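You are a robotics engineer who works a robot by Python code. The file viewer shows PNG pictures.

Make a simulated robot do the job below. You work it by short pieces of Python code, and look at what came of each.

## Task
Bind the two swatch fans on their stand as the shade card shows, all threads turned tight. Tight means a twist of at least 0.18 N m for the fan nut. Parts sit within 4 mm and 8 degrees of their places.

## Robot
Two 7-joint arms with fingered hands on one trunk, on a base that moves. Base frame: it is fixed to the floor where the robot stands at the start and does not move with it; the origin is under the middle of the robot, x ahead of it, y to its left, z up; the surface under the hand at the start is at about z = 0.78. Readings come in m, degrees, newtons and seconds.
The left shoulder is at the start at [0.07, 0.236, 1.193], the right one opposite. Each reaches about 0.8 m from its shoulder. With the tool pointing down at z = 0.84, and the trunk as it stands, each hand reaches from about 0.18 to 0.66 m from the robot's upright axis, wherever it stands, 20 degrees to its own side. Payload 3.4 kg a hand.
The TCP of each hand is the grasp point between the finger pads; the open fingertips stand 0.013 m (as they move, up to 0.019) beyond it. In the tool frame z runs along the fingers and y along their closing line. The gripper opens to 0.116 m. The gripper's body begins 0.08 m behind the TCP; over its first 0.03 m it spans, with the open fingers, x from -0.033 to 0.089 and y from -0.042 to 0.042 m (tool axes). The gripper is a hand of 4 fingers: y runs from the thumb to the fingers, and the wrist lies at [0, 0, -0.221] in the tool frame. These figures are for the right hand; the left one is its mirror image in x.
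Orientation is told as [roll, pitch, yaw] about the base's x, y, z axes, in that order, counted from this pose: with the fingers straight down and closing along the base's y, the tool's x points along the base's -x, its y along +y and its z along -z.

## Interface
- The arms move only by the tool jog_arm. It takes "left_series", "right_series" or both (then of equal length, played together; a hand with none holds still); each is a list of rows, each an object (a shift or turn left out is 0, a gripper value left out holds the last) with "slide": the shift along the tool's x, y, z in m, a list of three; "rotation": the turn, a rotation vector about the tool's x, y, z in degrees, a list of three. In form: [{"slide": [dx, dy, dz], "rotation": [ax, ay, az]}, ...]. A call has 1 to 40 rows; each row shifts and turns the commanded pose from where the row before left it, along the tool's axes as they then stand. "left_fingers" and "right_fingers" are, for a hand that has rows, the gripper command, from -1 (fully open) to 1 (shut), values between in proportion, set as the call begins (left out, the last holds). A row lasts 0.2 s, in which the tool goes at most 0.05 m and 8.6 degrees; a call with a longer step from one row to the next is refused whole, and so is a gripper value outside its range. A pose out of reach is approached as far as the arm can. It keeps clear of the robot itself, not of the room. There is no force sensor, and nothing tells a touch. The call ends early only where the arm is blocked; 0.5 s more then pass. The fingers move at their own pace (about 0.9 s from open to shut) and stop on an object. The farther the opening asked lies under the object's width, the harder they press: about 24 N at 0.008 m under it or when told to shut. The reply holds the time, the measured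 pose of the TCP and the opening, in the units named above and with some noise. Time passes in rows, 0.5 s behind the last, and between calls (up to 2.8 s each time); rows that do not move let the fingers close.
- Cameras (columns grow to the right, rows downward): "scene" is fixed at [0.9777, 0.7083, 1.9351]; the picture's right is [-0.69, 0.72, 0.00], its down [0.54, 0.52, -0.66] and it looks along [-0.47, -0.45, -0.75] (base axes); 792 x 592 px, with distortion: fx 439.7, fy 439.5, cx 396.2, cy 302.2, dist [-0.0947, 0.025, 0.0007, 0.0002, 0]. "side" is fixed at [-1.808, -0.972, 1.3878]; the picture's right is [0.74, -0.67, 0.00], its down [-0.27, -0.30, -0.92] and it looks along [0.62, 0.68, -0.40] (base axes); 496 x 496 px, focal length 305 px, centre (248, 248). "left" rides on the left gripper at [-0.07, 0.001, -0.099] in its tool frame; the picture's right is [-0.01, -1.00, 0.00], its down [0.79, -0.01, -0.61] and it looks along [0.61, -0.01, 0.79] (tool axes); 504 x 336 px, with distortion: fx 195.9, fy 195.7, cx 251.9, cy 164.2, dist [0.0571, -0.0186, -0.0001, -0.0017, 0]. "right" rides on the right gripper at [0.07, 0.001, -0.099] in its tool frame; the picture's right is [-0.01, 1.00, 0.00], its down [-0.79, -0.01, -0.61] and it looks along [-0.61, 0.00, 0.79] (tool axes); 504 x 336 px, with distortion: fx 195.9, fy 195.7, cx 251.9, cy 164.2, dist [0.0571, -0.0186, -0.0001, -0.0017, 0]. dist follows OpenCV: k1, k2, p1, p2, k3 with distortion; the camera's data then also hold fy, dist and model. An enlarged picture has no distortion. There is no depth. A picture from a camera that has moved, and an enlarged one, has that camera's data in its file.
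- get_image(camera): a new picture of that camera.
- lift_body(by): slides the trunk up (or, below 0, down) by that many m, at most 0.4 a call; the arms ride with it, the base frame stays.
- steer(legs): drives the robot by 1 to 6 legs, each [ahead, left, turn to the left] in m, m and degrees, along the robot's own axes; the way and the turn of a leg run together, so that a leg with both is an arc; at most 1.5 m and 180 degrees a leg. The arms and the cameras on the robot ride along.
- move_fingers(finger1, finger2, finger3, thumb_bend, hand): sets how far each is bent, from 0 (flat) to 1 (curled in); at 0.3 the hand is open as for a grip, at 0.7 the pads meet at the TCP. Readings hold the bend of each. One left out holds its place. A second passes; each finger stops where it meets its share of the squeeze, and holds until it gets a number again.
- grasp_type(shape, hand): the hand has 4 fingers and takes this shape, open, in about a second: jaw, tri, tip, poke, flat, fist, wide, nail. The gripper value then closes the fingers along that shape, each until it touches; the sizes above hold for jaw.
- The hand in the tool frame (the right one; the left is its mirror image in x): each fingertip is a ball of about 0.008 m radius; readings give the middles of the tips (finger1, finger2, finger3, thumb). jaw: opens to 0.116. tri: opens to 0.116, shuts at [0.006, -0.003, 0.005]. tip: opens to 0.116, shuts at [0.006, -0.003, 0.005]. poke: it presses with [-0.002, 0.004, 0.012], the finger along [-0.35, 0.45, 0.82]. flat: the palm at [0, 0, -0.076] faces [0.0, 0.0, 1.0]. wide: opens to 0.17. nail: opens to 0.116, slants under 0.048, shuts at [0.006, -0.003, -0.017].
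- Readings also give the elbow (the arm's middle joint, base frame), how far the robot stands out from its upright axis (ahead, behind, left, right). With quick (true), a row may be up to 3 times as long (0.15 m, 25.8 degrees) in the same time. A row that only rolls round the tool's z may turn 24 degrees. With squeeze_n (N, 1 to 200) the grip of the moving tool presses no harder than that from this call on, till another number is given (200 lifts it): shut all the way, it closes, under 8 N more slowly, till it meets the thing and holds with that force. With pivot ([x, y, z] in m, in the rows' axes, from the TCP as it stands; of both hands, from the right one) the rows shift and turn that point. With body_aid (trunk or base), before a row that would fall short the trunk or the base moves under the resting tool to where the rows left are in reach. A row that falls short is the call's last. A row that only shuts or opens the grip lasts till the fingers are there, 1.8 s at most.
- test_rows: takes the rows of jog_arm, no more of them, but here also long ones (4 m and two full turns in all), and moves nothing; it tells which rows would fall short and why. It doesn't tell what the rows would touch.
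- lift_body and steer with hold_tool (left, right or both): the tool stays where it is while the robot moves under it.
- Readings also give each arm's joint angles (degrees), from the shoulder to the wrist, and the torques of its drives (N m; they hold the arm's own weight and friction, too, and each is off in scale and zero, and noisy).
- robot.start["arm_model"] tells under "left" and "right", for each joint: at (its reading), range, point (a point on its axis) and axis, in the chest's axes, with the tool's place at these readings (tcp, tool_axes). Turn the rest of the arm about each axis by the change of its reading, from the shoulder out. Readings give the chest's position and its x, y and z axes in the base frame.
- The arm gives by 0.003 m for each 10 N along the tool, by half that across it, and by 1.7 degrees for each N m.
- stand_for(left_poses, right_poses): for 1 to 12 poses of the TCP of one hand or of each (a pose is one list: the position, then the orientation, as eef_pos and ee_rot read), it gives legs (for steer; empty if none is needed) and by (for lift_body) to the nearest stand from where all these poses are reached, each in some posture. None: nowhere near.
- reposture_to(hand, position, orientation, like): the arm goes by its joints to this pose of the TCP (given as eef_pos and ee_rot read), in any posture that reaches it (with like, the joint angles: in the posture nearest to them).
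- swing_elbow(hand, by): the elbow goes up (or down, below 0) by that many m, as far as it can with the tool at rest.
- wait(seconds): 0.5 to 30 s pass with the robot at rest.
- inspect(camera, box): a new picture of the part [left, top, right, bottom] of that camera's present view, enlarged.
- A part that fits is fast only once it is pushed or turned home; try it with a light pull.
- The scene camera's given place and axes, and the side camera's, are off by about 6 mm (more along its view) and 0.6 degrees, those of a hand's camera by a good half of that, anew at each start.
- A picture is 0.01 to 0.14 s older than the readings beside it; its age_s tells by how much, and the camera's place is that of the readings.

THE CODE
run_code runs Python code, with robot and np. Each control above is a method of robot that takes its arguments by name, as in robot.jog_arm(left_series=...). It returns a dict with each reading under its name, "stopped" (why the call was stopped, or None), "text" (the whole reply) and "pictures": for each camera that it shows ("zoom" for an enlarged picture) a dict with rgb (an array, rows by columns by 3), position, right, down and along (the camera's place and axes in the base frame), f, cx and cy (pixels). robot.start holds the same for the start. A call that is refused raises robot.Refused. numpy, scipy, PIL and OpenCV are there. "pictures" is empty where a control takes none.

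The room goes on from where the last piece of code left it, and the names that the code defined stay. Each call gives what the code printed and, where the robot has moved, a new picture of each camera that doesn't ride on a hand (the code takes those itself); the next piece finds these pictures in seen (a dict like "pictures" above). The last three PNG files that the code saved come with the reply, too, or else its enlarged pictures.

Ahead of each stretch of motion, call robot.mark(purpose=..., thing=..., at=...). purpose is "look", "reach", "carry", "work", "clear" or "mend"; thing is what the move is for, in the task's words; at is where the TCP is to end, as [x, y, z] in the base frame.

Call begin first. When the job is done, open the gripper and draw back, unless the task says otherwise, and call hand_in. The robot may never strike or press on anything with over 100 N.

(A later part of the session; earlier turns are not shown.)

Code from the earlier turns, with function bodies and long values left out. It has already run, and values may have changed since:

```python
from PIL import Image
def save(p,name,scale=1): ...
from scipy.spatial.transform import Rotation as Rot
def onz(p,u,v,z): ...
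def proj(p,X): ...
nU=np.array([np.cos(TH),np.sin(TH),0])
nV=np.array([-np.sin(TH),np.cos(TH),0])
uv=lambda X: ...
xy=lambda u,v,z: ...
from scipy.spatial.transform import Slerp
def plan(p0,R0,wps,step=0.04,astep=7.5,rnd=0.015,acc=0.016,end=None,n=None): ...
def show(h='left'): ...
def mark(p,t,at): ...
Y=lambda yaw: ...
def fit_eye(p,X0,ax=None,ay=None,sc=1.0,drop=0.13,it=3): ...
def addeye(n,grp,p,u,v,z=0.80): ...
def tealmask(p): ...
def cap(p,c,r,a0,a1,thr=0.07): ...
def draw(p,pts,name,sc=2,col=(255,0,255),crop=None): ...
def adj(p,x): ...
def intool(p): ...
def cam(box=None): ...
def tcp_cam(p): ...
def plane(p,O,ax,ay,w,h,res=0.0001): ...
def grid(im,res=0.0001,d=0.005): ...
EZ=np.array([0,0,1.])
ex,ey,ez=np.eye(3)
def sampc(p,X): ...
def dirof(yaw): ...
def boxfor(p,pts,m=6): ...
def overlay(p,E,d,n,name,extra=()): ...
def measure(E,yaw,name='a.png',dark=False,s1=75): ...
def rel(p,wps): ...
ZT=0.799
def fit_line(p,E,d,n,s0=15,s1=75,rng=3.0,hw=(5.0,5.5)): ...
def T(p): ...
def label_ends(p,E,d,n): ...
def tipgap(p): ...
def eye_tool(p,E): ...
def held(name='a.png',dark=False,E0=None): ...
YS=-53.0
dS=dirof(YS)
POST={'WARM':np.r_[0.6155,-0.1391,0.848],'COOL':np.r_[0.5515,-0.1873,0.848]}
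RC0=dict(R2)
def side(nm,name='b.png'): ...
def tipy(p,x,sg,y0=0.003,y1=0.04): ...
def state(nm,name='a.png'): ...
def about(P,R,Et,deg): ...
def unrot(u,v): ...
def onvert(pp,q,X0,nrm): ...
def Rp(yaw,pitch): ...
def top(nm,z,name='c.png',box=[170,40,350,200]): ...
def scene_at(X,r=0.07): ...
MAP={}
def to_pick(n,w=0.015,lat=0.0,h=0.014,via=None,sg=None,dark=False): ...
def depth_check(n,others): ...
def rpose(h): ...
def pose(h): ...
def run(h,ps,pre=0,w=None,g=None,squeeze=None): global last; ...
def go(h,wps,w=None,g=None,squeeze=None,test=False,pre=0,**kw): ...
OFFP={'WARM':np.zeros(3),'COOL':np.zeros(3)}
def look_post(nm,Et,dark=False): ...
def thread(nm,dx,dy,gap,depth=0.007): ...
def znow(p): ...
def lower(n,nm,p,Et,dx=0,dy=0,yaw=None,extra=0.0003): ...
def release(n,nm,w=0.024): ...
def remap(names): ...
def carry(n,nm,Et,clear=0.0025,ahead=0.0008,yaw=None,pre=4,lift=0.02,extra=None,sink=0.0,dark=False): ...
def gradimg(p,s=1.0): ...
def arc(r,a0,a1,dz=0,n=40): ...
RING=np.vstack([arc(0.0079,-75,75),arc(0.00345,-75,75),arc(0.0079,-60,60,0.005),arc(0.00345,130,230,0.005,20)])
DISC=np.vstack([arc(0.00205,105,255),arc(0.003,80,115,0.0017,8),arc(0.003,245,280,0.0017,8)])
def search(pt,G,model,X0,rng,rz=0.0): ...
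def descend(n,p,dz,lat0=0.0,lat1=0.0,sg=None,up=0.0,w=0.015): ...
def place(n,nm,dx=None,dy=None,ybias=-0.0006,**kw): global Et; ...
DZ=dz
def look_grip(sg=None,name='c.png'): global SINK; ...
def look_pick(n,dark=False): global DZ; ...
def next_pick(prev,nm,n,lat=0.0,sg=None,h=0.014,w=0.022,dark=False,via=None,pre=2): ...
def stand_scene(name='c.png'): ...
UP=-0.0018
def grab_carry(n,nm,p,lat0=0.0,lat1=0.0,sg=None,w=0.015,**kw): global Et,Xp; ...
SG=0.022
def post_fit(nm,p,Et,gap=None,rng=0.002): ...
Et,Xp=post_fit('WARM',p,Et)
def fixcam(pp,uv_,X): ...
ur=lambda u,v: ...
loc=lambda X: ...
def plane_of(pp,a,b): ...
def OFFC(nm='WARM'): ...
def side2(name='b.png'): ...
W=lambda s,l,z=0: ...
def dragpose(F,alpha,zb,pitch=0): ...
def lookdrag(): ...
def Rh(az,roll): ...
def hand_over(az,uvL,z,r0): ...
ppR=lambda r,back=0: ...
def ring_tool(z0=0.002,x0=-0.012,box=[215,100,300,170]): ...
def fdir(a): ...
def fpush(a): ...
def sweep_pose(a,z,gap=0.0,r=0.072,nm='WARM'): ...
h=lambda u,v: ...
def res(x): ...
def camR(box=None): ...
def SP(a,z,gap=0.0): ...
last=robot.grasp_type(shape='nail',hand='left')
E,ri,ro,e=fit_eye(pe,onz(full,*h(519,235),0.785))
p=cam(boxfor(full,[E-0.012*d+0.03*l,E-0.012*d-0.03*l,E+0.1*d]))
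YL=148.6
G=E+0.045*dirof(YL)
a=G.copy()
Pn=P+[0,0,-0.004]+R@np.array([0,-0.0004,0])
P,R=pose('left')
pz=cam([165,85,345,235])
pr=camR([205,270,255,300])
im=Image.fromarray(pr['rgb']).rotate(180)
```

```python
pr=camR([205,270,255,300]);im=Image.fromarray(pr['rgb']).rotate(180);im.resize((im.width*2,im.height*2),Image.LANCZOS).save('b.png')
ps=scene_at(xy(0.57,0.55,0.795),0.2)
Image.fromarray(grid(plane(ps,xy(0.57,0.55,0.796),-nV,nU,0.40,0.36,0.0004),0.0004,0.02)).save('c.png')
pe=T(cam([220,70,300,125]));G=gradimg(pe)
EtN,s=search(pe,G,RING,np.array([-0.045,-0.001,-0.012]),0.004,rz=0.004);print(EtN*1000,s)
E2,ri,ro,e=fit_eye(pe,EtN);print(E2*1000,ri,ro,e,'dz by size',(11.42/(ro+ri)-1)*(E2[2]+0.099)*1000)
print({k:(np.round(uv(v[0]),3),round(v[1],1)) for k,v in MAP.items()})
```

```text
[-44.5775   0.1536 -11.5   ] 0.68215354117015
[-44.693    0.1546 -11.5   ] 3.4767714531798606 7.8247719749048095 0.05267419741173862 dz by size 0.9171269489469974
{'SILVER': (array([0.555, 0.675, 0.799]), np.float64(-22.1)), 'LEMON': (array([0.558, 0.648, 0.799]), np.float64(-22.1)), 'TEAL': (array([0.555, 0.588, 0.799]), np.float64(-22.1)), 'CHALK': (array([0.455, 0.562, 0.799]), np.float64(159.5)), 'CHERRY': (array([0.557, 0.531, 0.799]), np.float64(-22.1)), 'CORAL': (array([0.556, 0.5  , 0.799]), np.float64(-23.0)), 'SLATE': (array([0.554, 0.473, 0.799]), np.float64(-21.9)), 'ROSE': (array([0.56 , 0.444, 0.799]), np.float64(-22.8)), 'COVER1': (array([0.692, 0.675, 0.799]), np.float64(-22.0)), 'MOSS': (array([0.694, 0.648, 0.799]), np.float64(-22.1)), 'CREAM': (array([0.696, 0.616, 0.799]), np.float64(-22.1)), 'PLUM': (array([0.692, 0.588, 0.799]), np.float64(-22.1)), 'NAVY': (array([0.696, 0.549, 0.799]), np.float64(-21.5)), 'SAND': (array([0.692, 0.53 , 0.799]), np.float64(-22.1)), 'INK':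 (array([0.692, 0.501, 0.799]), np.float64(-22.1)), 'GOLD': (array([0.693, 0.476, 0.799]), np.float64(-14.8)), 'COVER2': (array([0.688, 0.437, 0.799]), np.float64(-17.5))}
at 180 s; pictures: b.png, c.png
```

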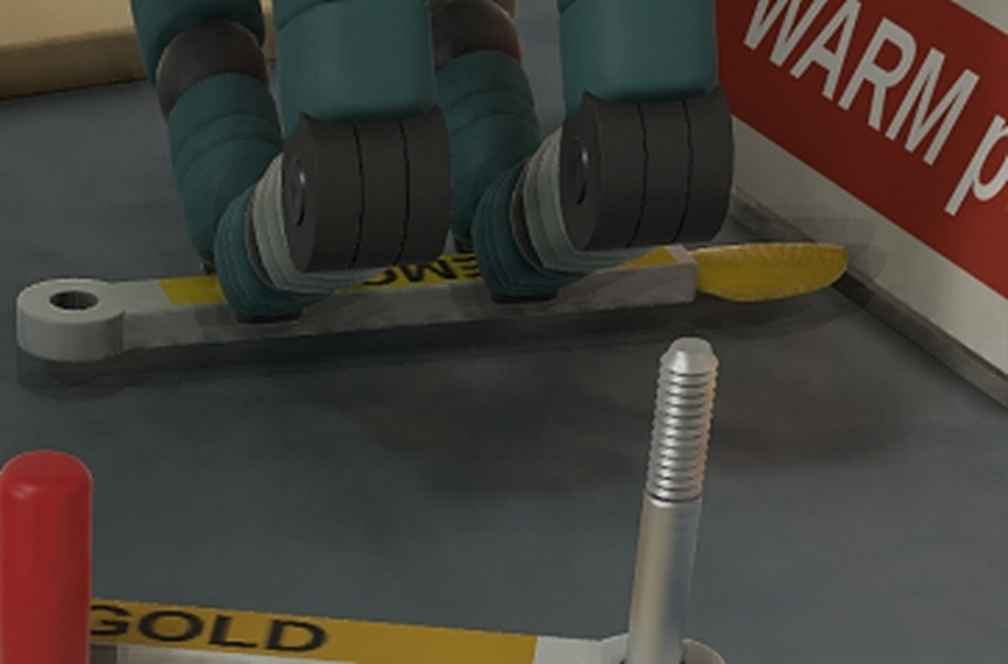

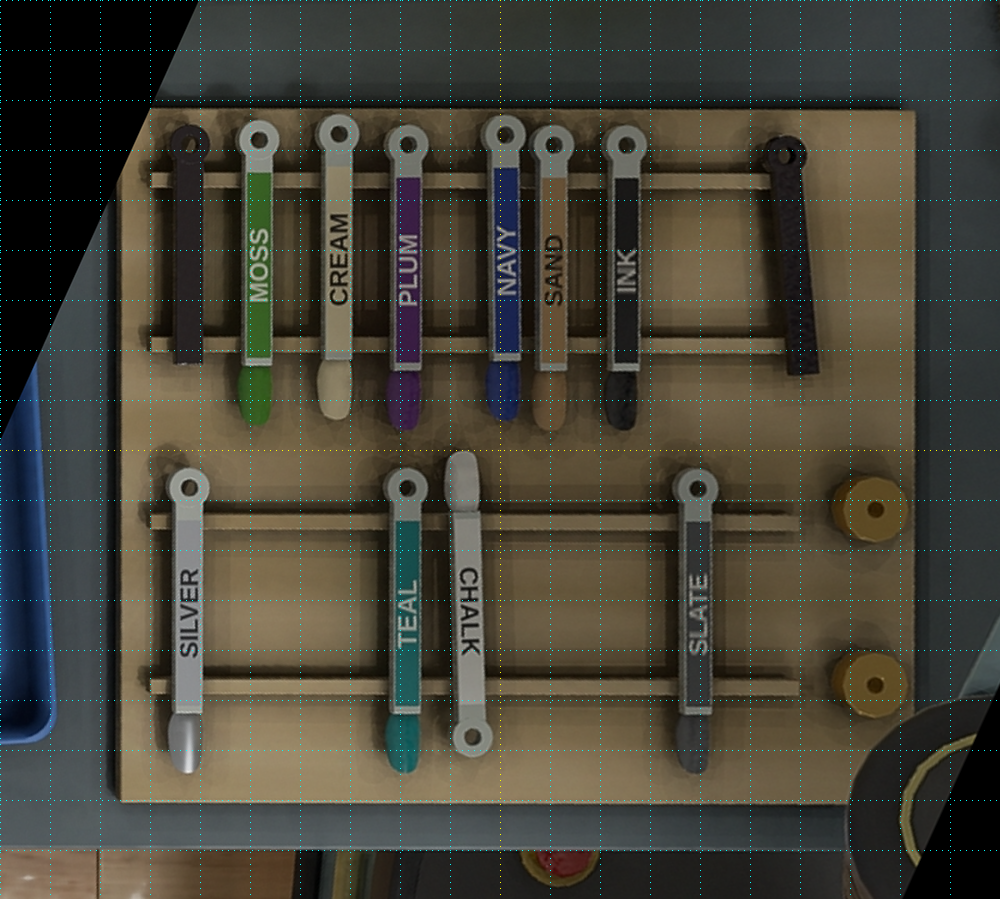

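```python
EtN=np.array([-0.0446,0.0001,-0.011])
R2=Y(-22);Et_w=xy(0.557,0.518,ZT);Gn=Et_w-R2@EtN;Hn=Gn+[0,0,0.006]
P,R=pose('left')
a=P+[0,0,0.025]-0.012*nU;b=xy(0.60,0.36,0.835);c=Hn+[0,0,0.028]
wpn=[(a,None),(b,Y(85)),(c,R2),(Hn,None)]
print(go('left',wpn,test=True,astep=8.2,rnd=0.01))
mark('mend','LEMON swatch stick',Gn)
go('left',wpn,astep=8.2,rnd=0.01,acc=0.012,end=0.008)
print(last['left_fingertips'])
p=cam();save(p,'a.png',2);print(tcp_cam(p)[0],Hn)
ps=scene_at(xy(0.52,0.52,0.8),0.07);save(ps,'c.png',1)
```

```text
every row is in reach
left fingertips at the last pose, as now bent (base frame): [[0.69, 0.288, 0.814], [0.654, 0.303, 0.814], [0.648, 0.286, 0.814], [0.683, 0.272, 0.814]]
t 185.8 left [0.6683, 0.288, 0.7947] [0.0, 0.1, -21.9] w 0.0037 q [35.2, 87.5, -69.4, 120.1, -110.6, 62.1, -47.0] stop None
   reading-cmd mm [-0.8 -0.2  0.7] rows 25
[[-0.0183, 0.0086, -0.0184], [0.0194, 0.0092, -0.0185], [0.0188, -0.0097, -0.0189], [-0.0188, -0.0085, -0.0194]]
[0.6684 0.288  0.7935] [0.6691 0.2882 0.794 ]
at 186 s; pictures: scene, side, a.png, c.png
```

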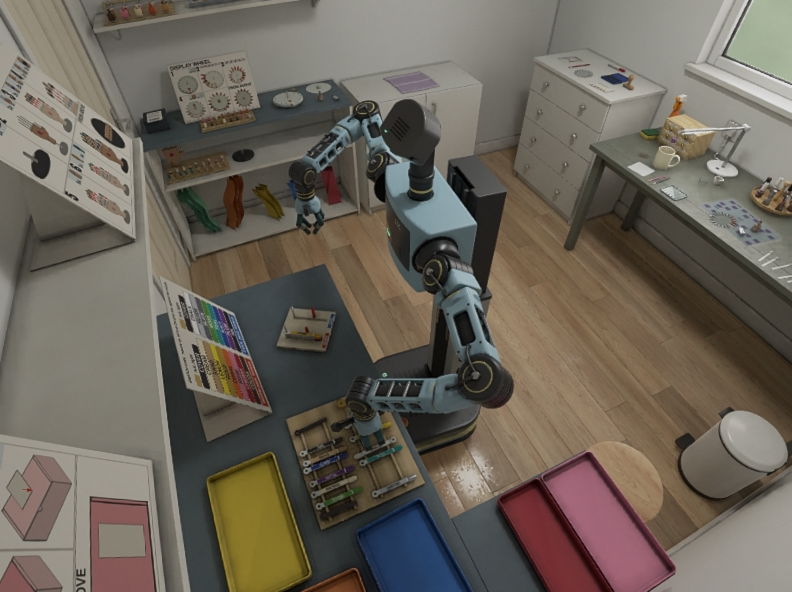

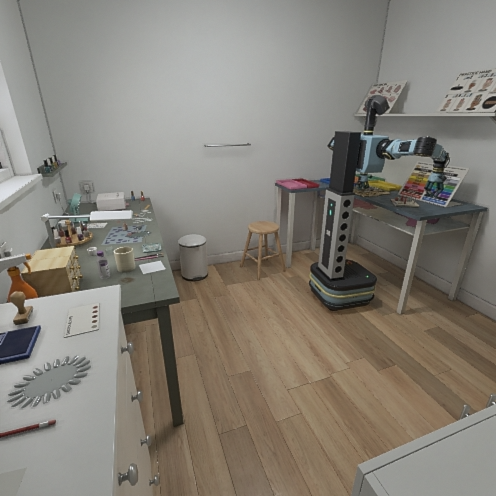

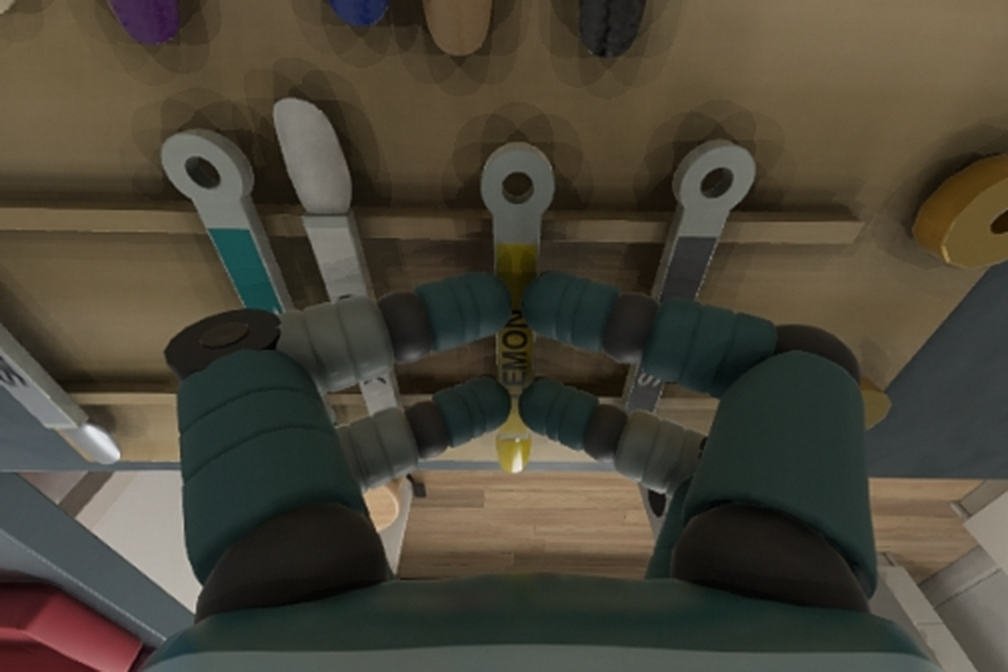

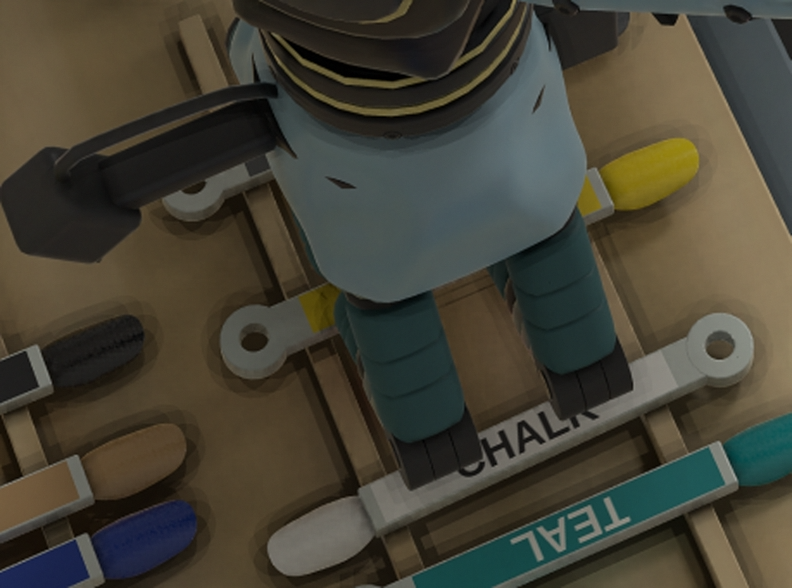

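```python
P,R=pose('left');D_=P+[0,0,-0.0058]
run('left',[(P+[0,0,-0.004],R),(D_,R)])
H=Et_w+SG*dirof(-22);H[2]=0.823
go('left',[(D_+[0,0,0.015],None),(H,None)],w=0.02,pre=2,step=0.02,acc=0.012,rnd=0.004)
last=robot.grasp_type(shape='jaw',hand='left')
MAP['LEMON']=[Et_w.copy(),-22.0]
p=look_pick('LEMON')
print(last['left_fingertips'],last['left_gripper_width'])
```

```text
t 186.9 left [0.6681, 0.2882, 0.7901] [0.0, 0.0, -21.9] w 0.0043 q [34.8, 87.0, -69.7, 119.4, -111.2, 61.6, -46.8] stop None
   reading-cmd mm [-1.  -0.   1.9] rows 2
t 189.0 left [0.6891, 0.2789, 0.8238] [0.0, 0.1, -21.9] w 0.0195 q [38.5, 86.6, -65.6, 118.7, -106.2, 67.8, -49.5] stop None
   reading-cmd mm [-1.  -1.   0.8] rows 5
eye in tool [-19.8181   1.2349  25.0276] ri,ro 3.58 7.95 0.03 DZ mm -1.1 by reading -0.4 yaw -20.97 off -0.07 0.68
[[-0.0194, 0.0622, 0.0048], [0.019, 0.062, 0.006], [0.0191, -0.063, 0.0056], [-0.0186, -0.0649, 0.0056]] 0.1134
at 190 s; pictures: scene, side, a.png
```

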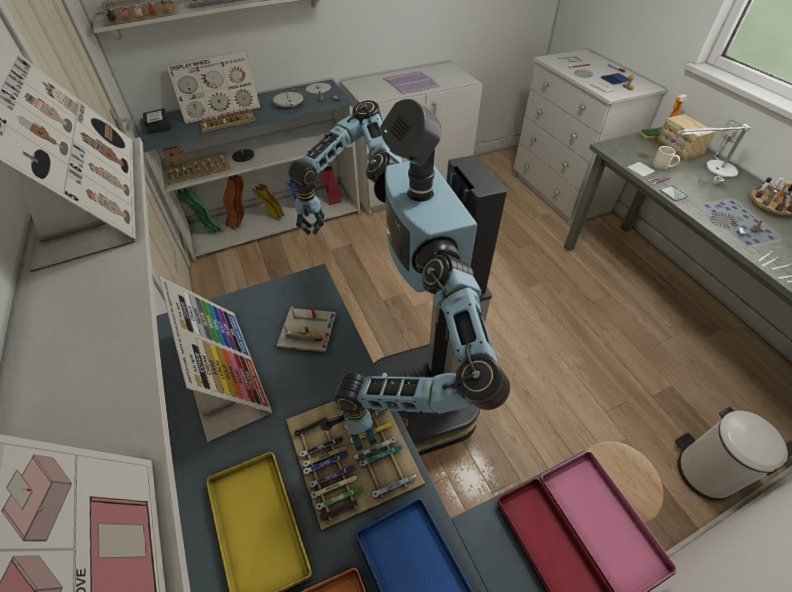

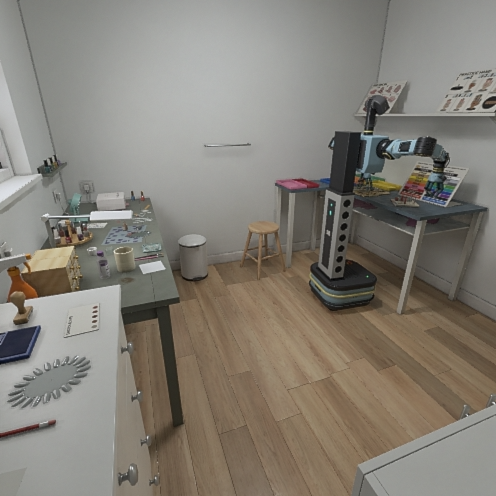

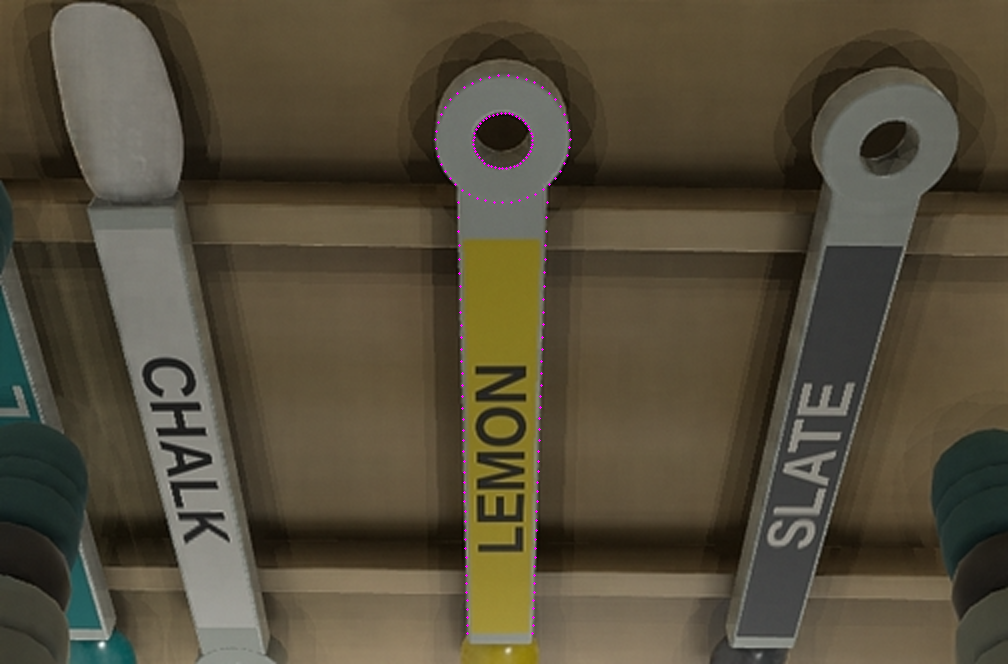

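```python
def descend(n,p,dz,lat0=0.0,lat1=0.0,sg=None,up=0.0,w=0.015,pre=0):
    E,yaw=MAP[n];sg=SG if sg is None else sg
    E=onz(p,*proj(p,E)[0],E[2]-dz);R=Y(yaw);ly=R[:,1]
    G=E+sg*dirof(yaw)+[0,0,0.005+up]+0.00015*ly
    mark('reach',n+' swatch stick',G+lat1*ly)
    go('left',rel(p,[(G+lat0*ly+[0,0,0.010],R),(G+lat0*ly+[0,0,0.005],R),(G+lat1*ly,R)]),step=0.004,acc=0.006,rnd=0,w=w,pre=pre)
    return look_grip(sg,'c.png')
def carry(n,nm,Et,clear=0.003,ahead=0.0008,yaw=None,pre=5,lift=0.02,extra=None,sink=0.0,dark=False,astep=7.5):
    P,R=pose('left');Rg=Y(YS-1.5 if yaw is None else yaw);P=P-[0,0,sink]
    H=POST[nm]+[0,0,0.005+clear]-ahead*dS-Rg@Et+OFFP[nm];zc=H[2]+0.02
    a=P+[0,0,lift];b=P+(H-P)*0.3;b[2]=zc;c=H.copy();c[2]=zc-0.002
    mark('carry',n+' swatch stick',H)
    ps=[(P,R)]*pre+plan(P,R,[(a,None)]+(extra or [(b,Slerp([0,1],Rot.from_matrix([R,Rg]))(0.3).as_matrix())])+[(c,Rg)],step=0.046,acc=0.014,end=0.012,rnd=0.008,astep=astep)
    ps+=[(c+(H-c)*t,Rg) for t in(0.35,0.75,1.0)]
    run('left',ps,g=1.0,squeeze=6)
    return look_post(nm,Et)
def grab(n,nm,sk,**kw):
    global Et,Xp
    Et=np.array([-0.0250,0,0.005+UP])
    p=carry(n,nm,Et,sink=float(np.clip(sk,-0.001,0.002)),**kw)
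    Et,Xp=post_fit(nm,p,Et);return p
p,E=descend('LEMON',p,DZ,up=UP,w=0.018,pre=3)
print('sink',(SINK-UP)*1000)
```

```text
t 193.8 left [0.6881, 0.2818, 0.803] [-0.1, 0.1, -21.4] w 0.0166 q [36.7, 85.0, -66.9, 116.7, -108.4, 65.5, -48.9] stop None
   reading-cmd mm [-0.7  0.2  1. ] rows 9
grip: eye in tool [-21.9955  -0.3724   5.    ] 3.57 7.95 0.04 too high by mm -1.0 -1.4 [[-0.0189, 0.0167, 0.0049], [0.0191, 0.016, 0.0047], [0.0194, -0.016, 0.0046], [-0.0185, -0.0171, 0.005]]
sink 0.7665921397649689
at 194 s; pictures: scene, side, c.png
```

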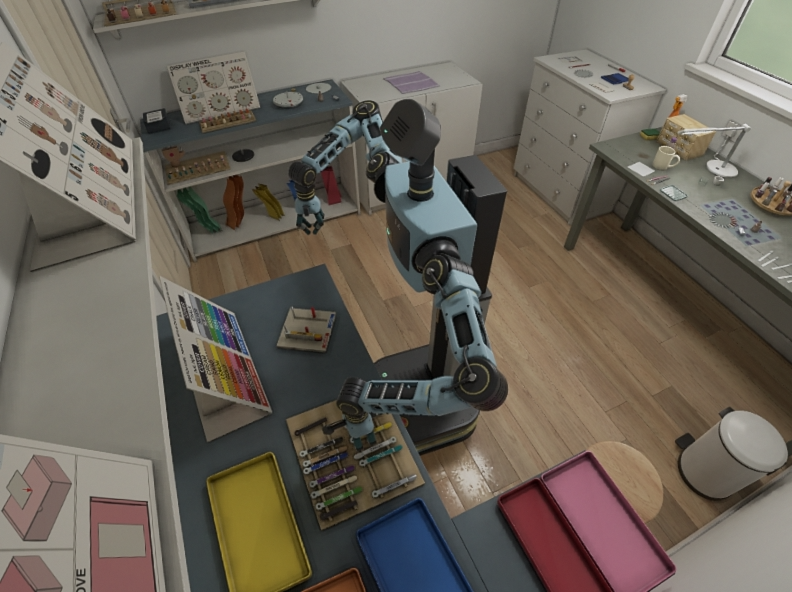

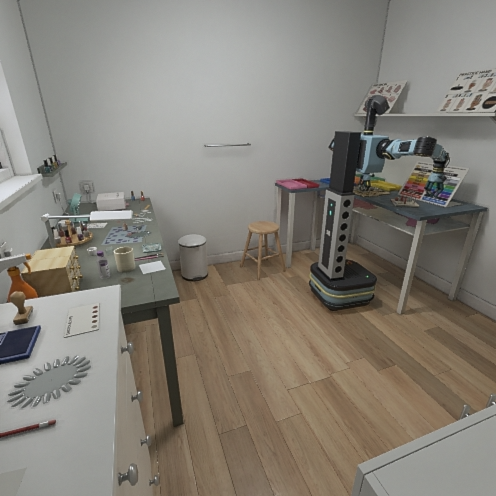

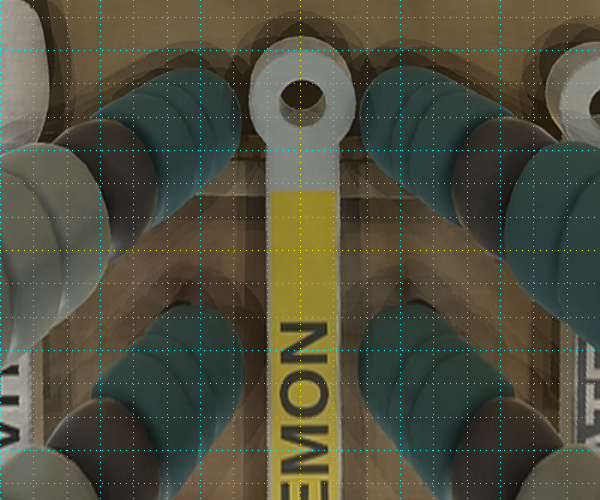

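```python
UP=-0.0022
p=grab('LEMON','WARM',SINK-UP)
```

```text
t 198.6 left [0.5993, -0.12, 0.8601] [0.2, 0.0, -54.6] w 0.0086 q [62.8, 8.8, -76.5, 81.2, -118.0, 93.9, -48.8] stop None
   reading-cmd mm [-2.1 -2.1  1.3] rows 20
post in tool (by readings) [-23.8737   1.7318  11.4077] eye [-25.    0.    2.8] [  0.1497   0.0359 -54.6117] [[-0.019, 0.0129, 0.0038], [0.019, 0.011, 0.0036], [0.0184, -0.0113, 0.0038], [-0.0177, -0.0112, 0.0037]]
ring [-25.07   1.02   2.8 ] post [-23.1      1.4     11.4965] delta [1.97 0.38] gap 3.7 0.49 0.52
at 199 s; pictures: scene, side, b.png, a.png
```

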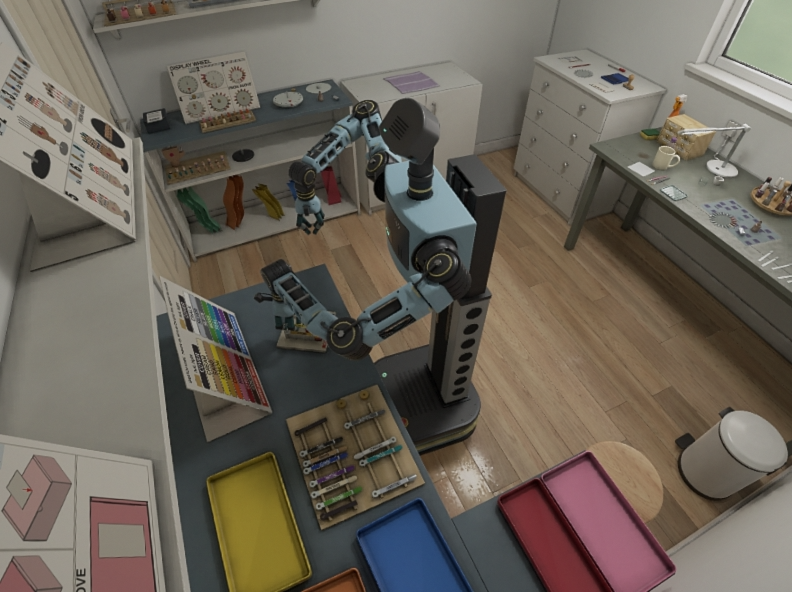

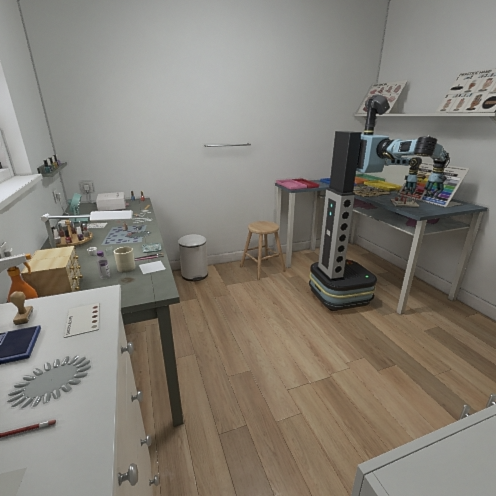

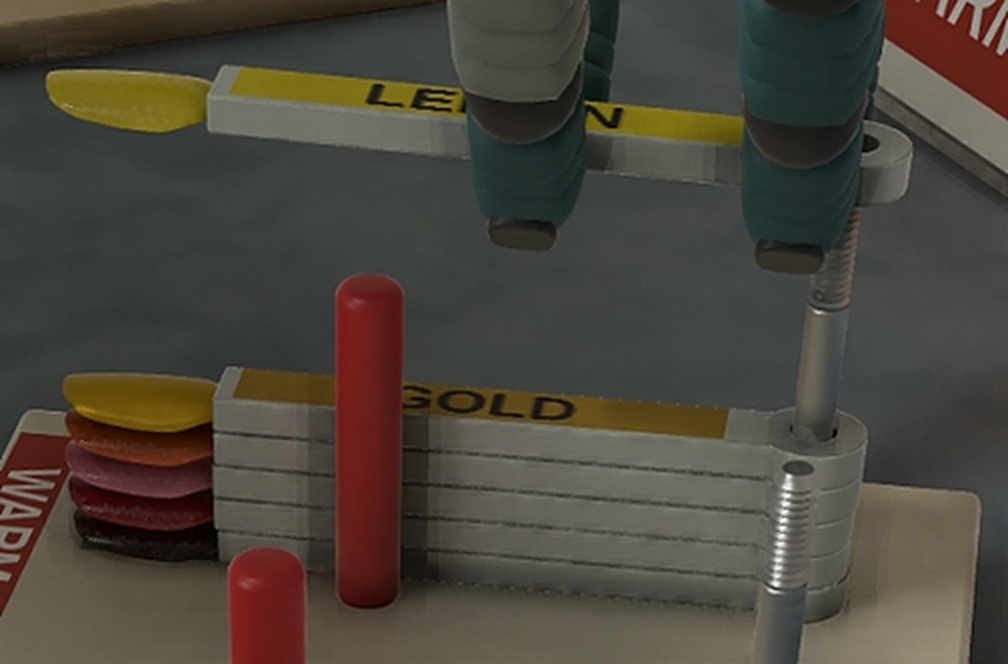

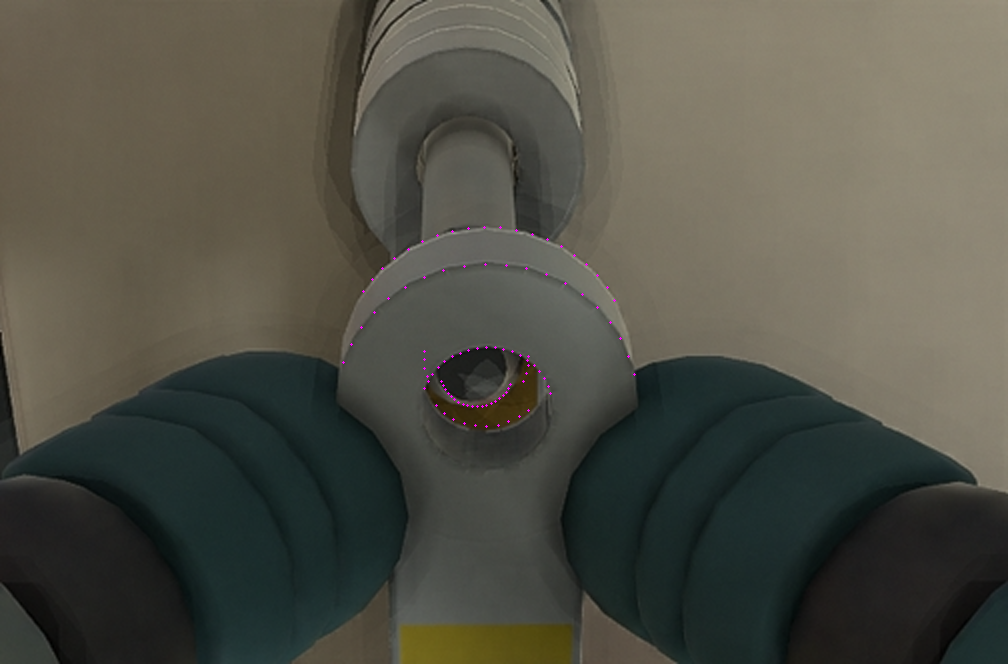

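```python
print(np.round(DISC[::6]*1000,1))
pt=T(p)
im=grid(plane(pt,Xp,-ey,-ex,0.016,0.016,0.00003),0.00003,0.001)
im2=grid(plane(pt,Et,-ey,-ex,0.016,0.016,0.00003),0.00003,0.001)
Image.fromarray(np.hstack([im,im2])).save('a.png')
```

```text
[[ 0.5  2.   0. ]
 [ 1.3  1.6  0. ]
 [ 1.8  1.   0. ]
 [ 2.   0.2  0. ]
 [ 2.  -0.6  0. ]
 [ 1.6 -1.3  0. ]
 [ 0.9 -1.8  0. ]
 [-0.   3.   1.7]
 [ 1.3 -2.7  1.7]
 [-0.3 -3.   1.7]]
at 199 s; pictures: a.png
```

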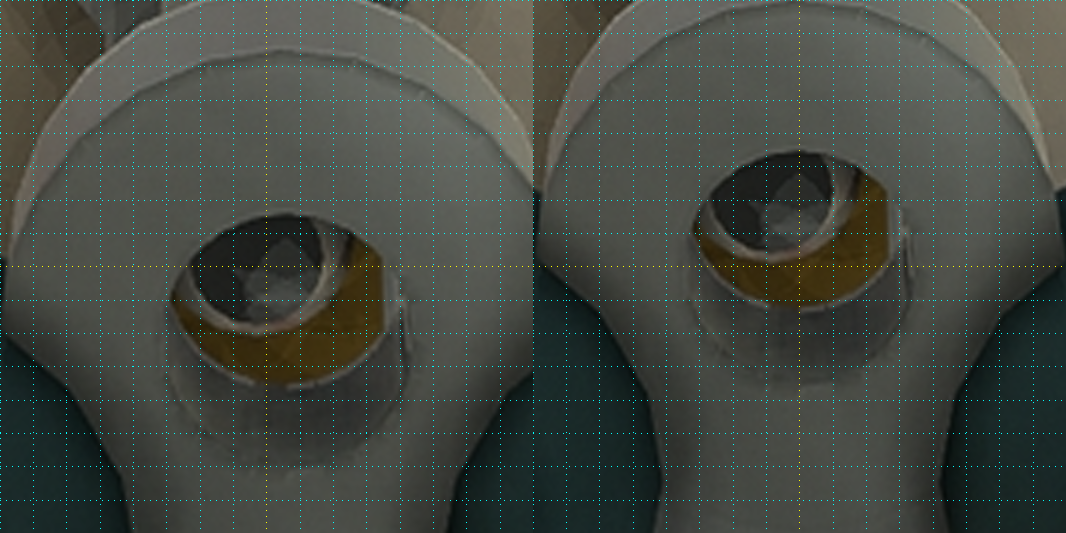

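```python
p=place('LEMON','WARM',dx=0.0019,dy=0.0)
```

```text
t 200.2 left [0.5998, -0.1177, 0.8497] [0.2, -0.1, -54.6] w 0.0074 q [61.9, 9.2, -77.2, 81.2, -118.7, 92.7, -48.8] stop None
   reading-cmd mm [-0.5 -1.3  1.6] rows 6
post in tool (by readings) [-26.6343   0.1901   1.3505] eye [-25.07   1.02   2.8 ] [  0.056   -0.0326 -54.5137] [[-0.0188, 0.0125, 0.0037], [0.019, 0.011, 0.0036], [0.0184, -0.0113, 0.0038], [-0.018, -0.0108, 0.0047]]
threaded: ring moved [-0.29 -0.37] post-ring [ 0.44  0.03 -1.54] 0.48 0.43
cmd offset at post [0.0901 2.8978]
t 201.5 left [0.5957, -0.119, 0.8319] [0.0, 0.2, -53.2] w 0.0079 q [60.5, 8.4, -78.4, 78.8, -119.8, 90.4, -48.3] stop None
   reading-cmd mm [-3.8 -2.3  8.6] rows 4
z 0.8312920154882034 want 0.8245000000000001 [[-0.0187, 0.0077, 0.0035], [0.0189, 0.0088, 0.0034], [0.0196, -0.0055, 0.0029], [-0.0177, -0.0065, 0.0029]]
at 202 s; pictures: scene, side, c.png, b.png, a.png
```

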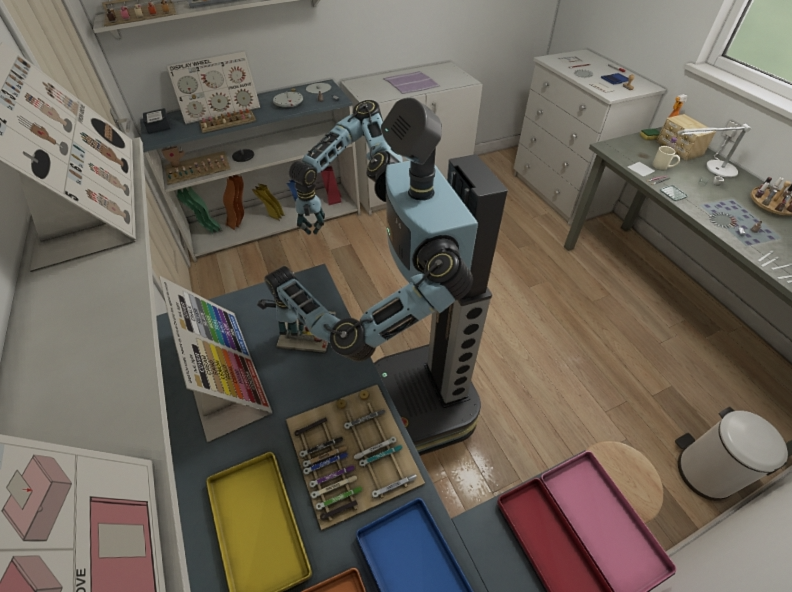

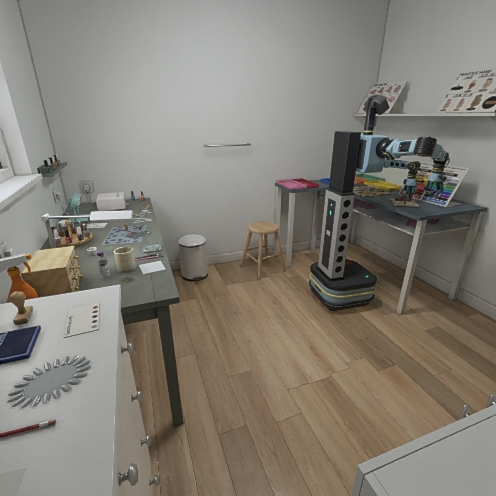

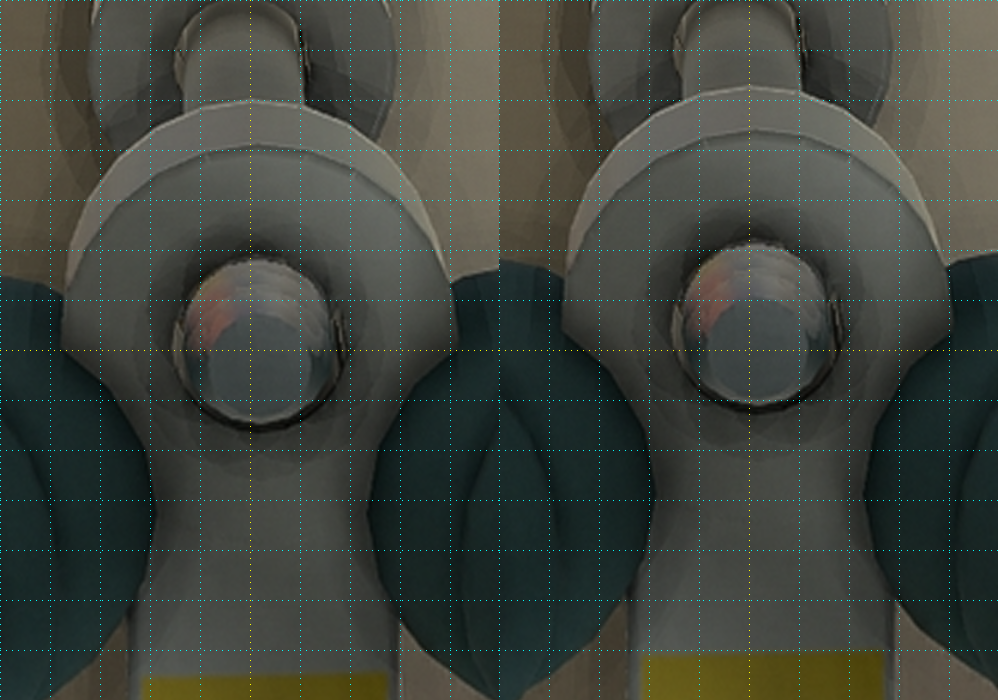

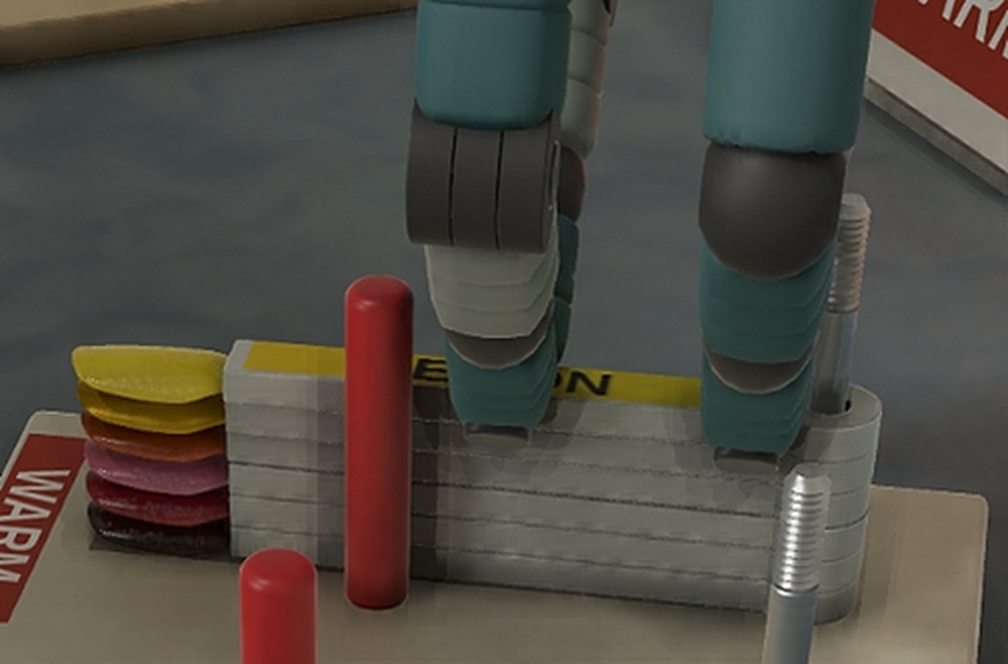

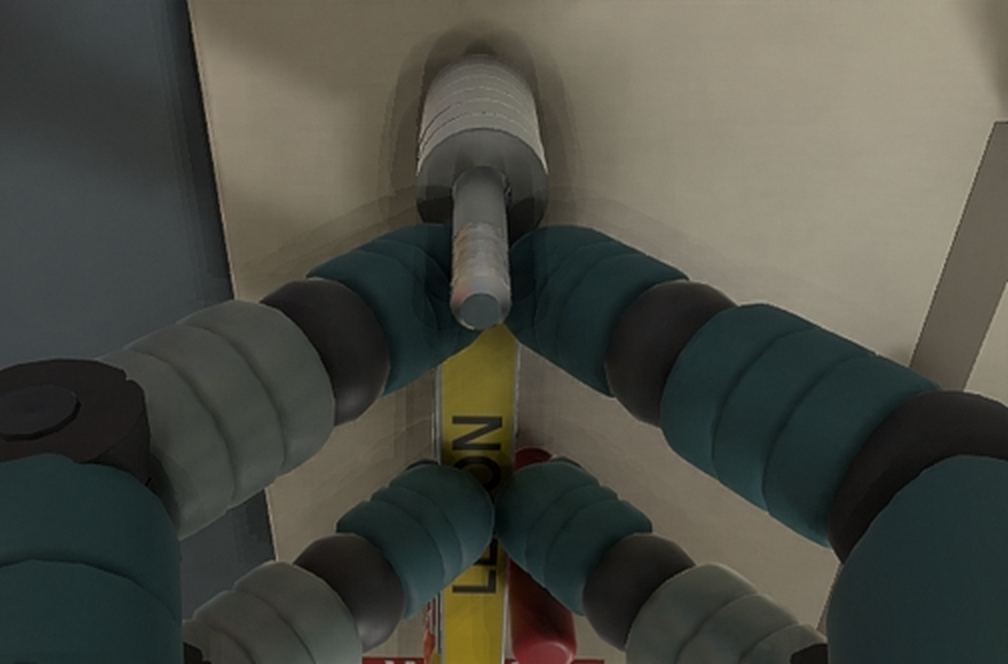

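```python
OFFP['WARM'][:2]=[0.0008,0.0022]
p=next_pick('LEMON','WARM','INK',lat=-0.0035,pre=0,w=0.018)
```

```text
t 205.8 left [0.8076, 0.2098, 0.8191] [0.2, 0.2, -22.3] w 0.0178 q [51.2, 59.8, -64.5, 86.6, -108.2, 80.3, -60.6] stop None
   reading-cmd mm [ 0.4 -0.8  1.1] rows 12
eye in tool [-22.6289   3.9806  20.0618] ri,ro 3.63 7.78 0.05 DZ mm 0.2 by reading 0.0 yaw -22.16 off -0.13 0.73
at 206 s; pictures: scene, side, b.png, c.png, a.png
```

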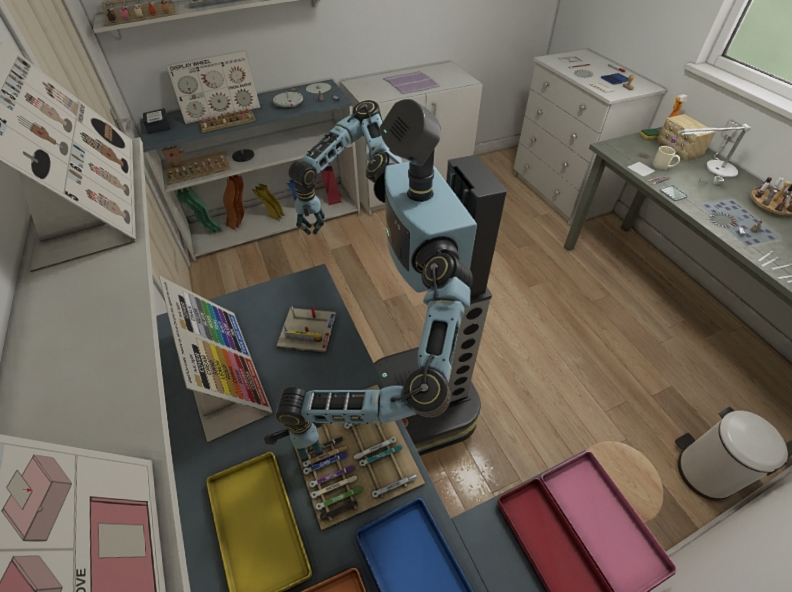

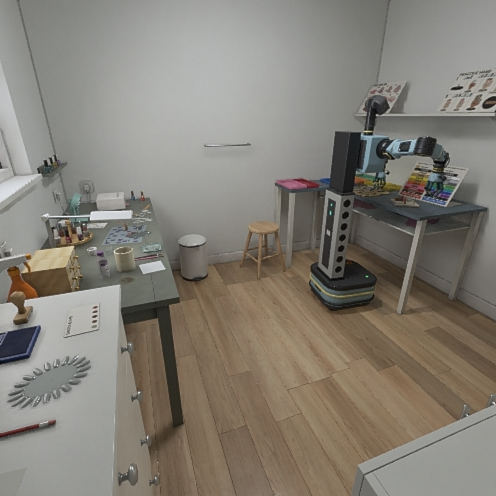

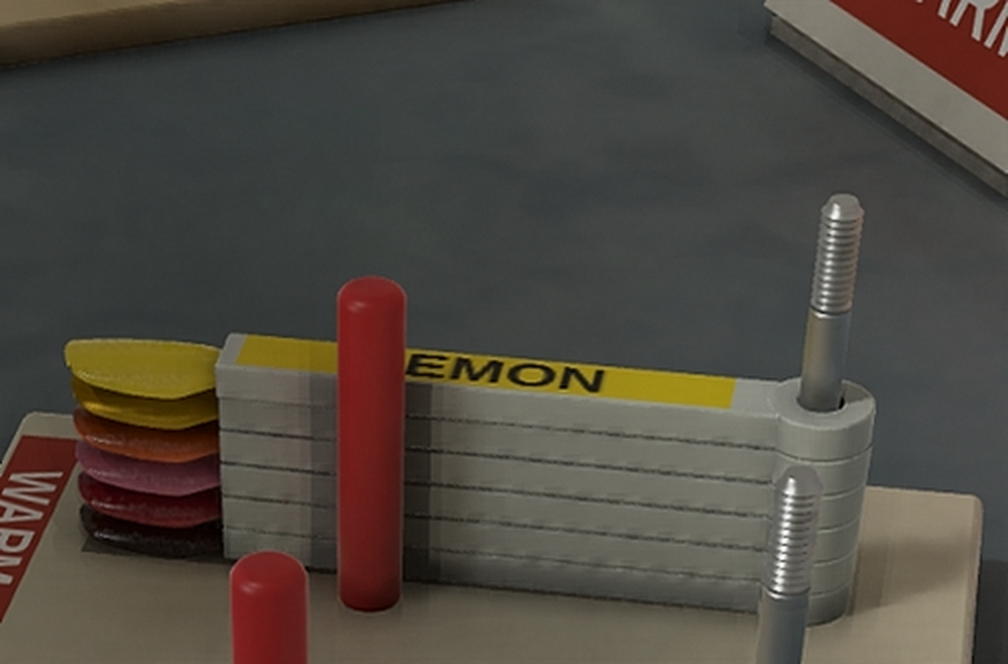

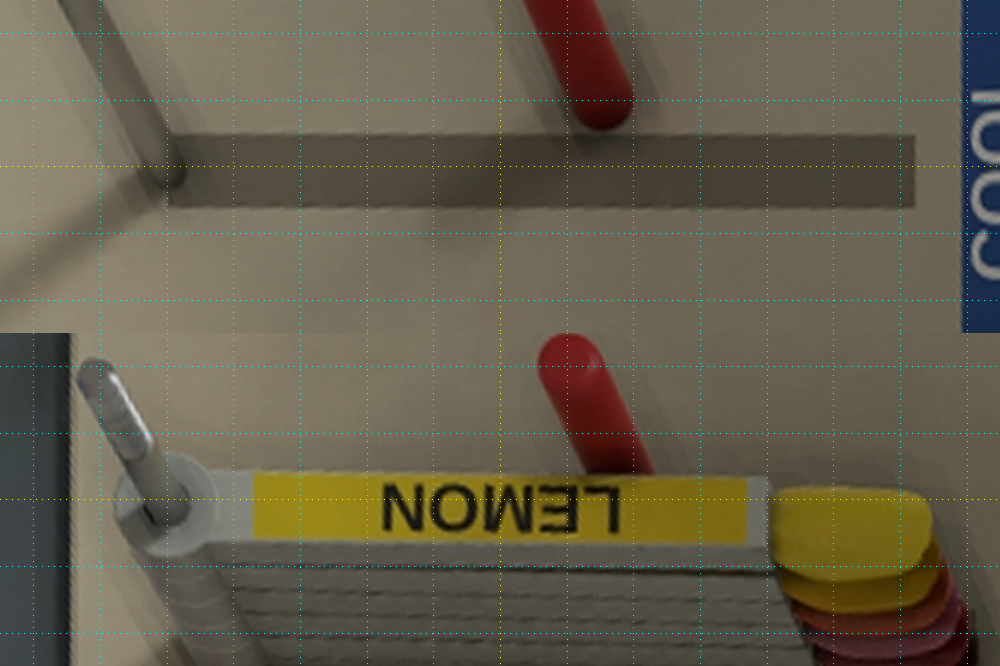

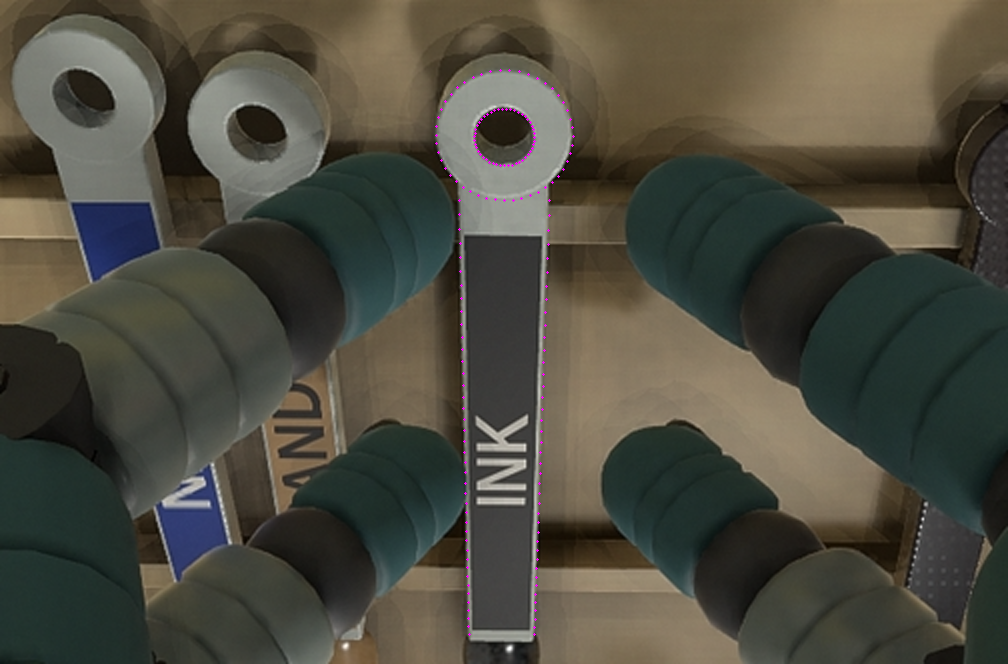

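```python
q=proj(RC0,np.array([xy(0.47,0.385,0.785),xy(0.58,0.385,0.785)]));print(q)
pr=camR([q[:,0].min()-3,q[:,1].min()-8,q[:,0].max()+3,q[:,1].max()+12])
im=plane(pr,xy(0.52,0.384,0.79),nU,EZ,0.1,0.04,0.0001);Image.fromarray(grid(im,0.0001,0.005)).save('b.png')
pz=cam([262,135,330,200]);save(pz,'a.png',2)
E=MAP['INK'][0]
im=plane(pz,xy(uv(E)[0]-0.078,0.47,0.79),-nV,EZ,0.04,0.03,0.00005);Image.fromarray(grid(im,0.00005,0.002)).save('c.png')
```

```text
[[313.8255 294.3101]
 [277.5655 299.6756]]
at 206 s; pictures: b.png, a.png, c.png
```

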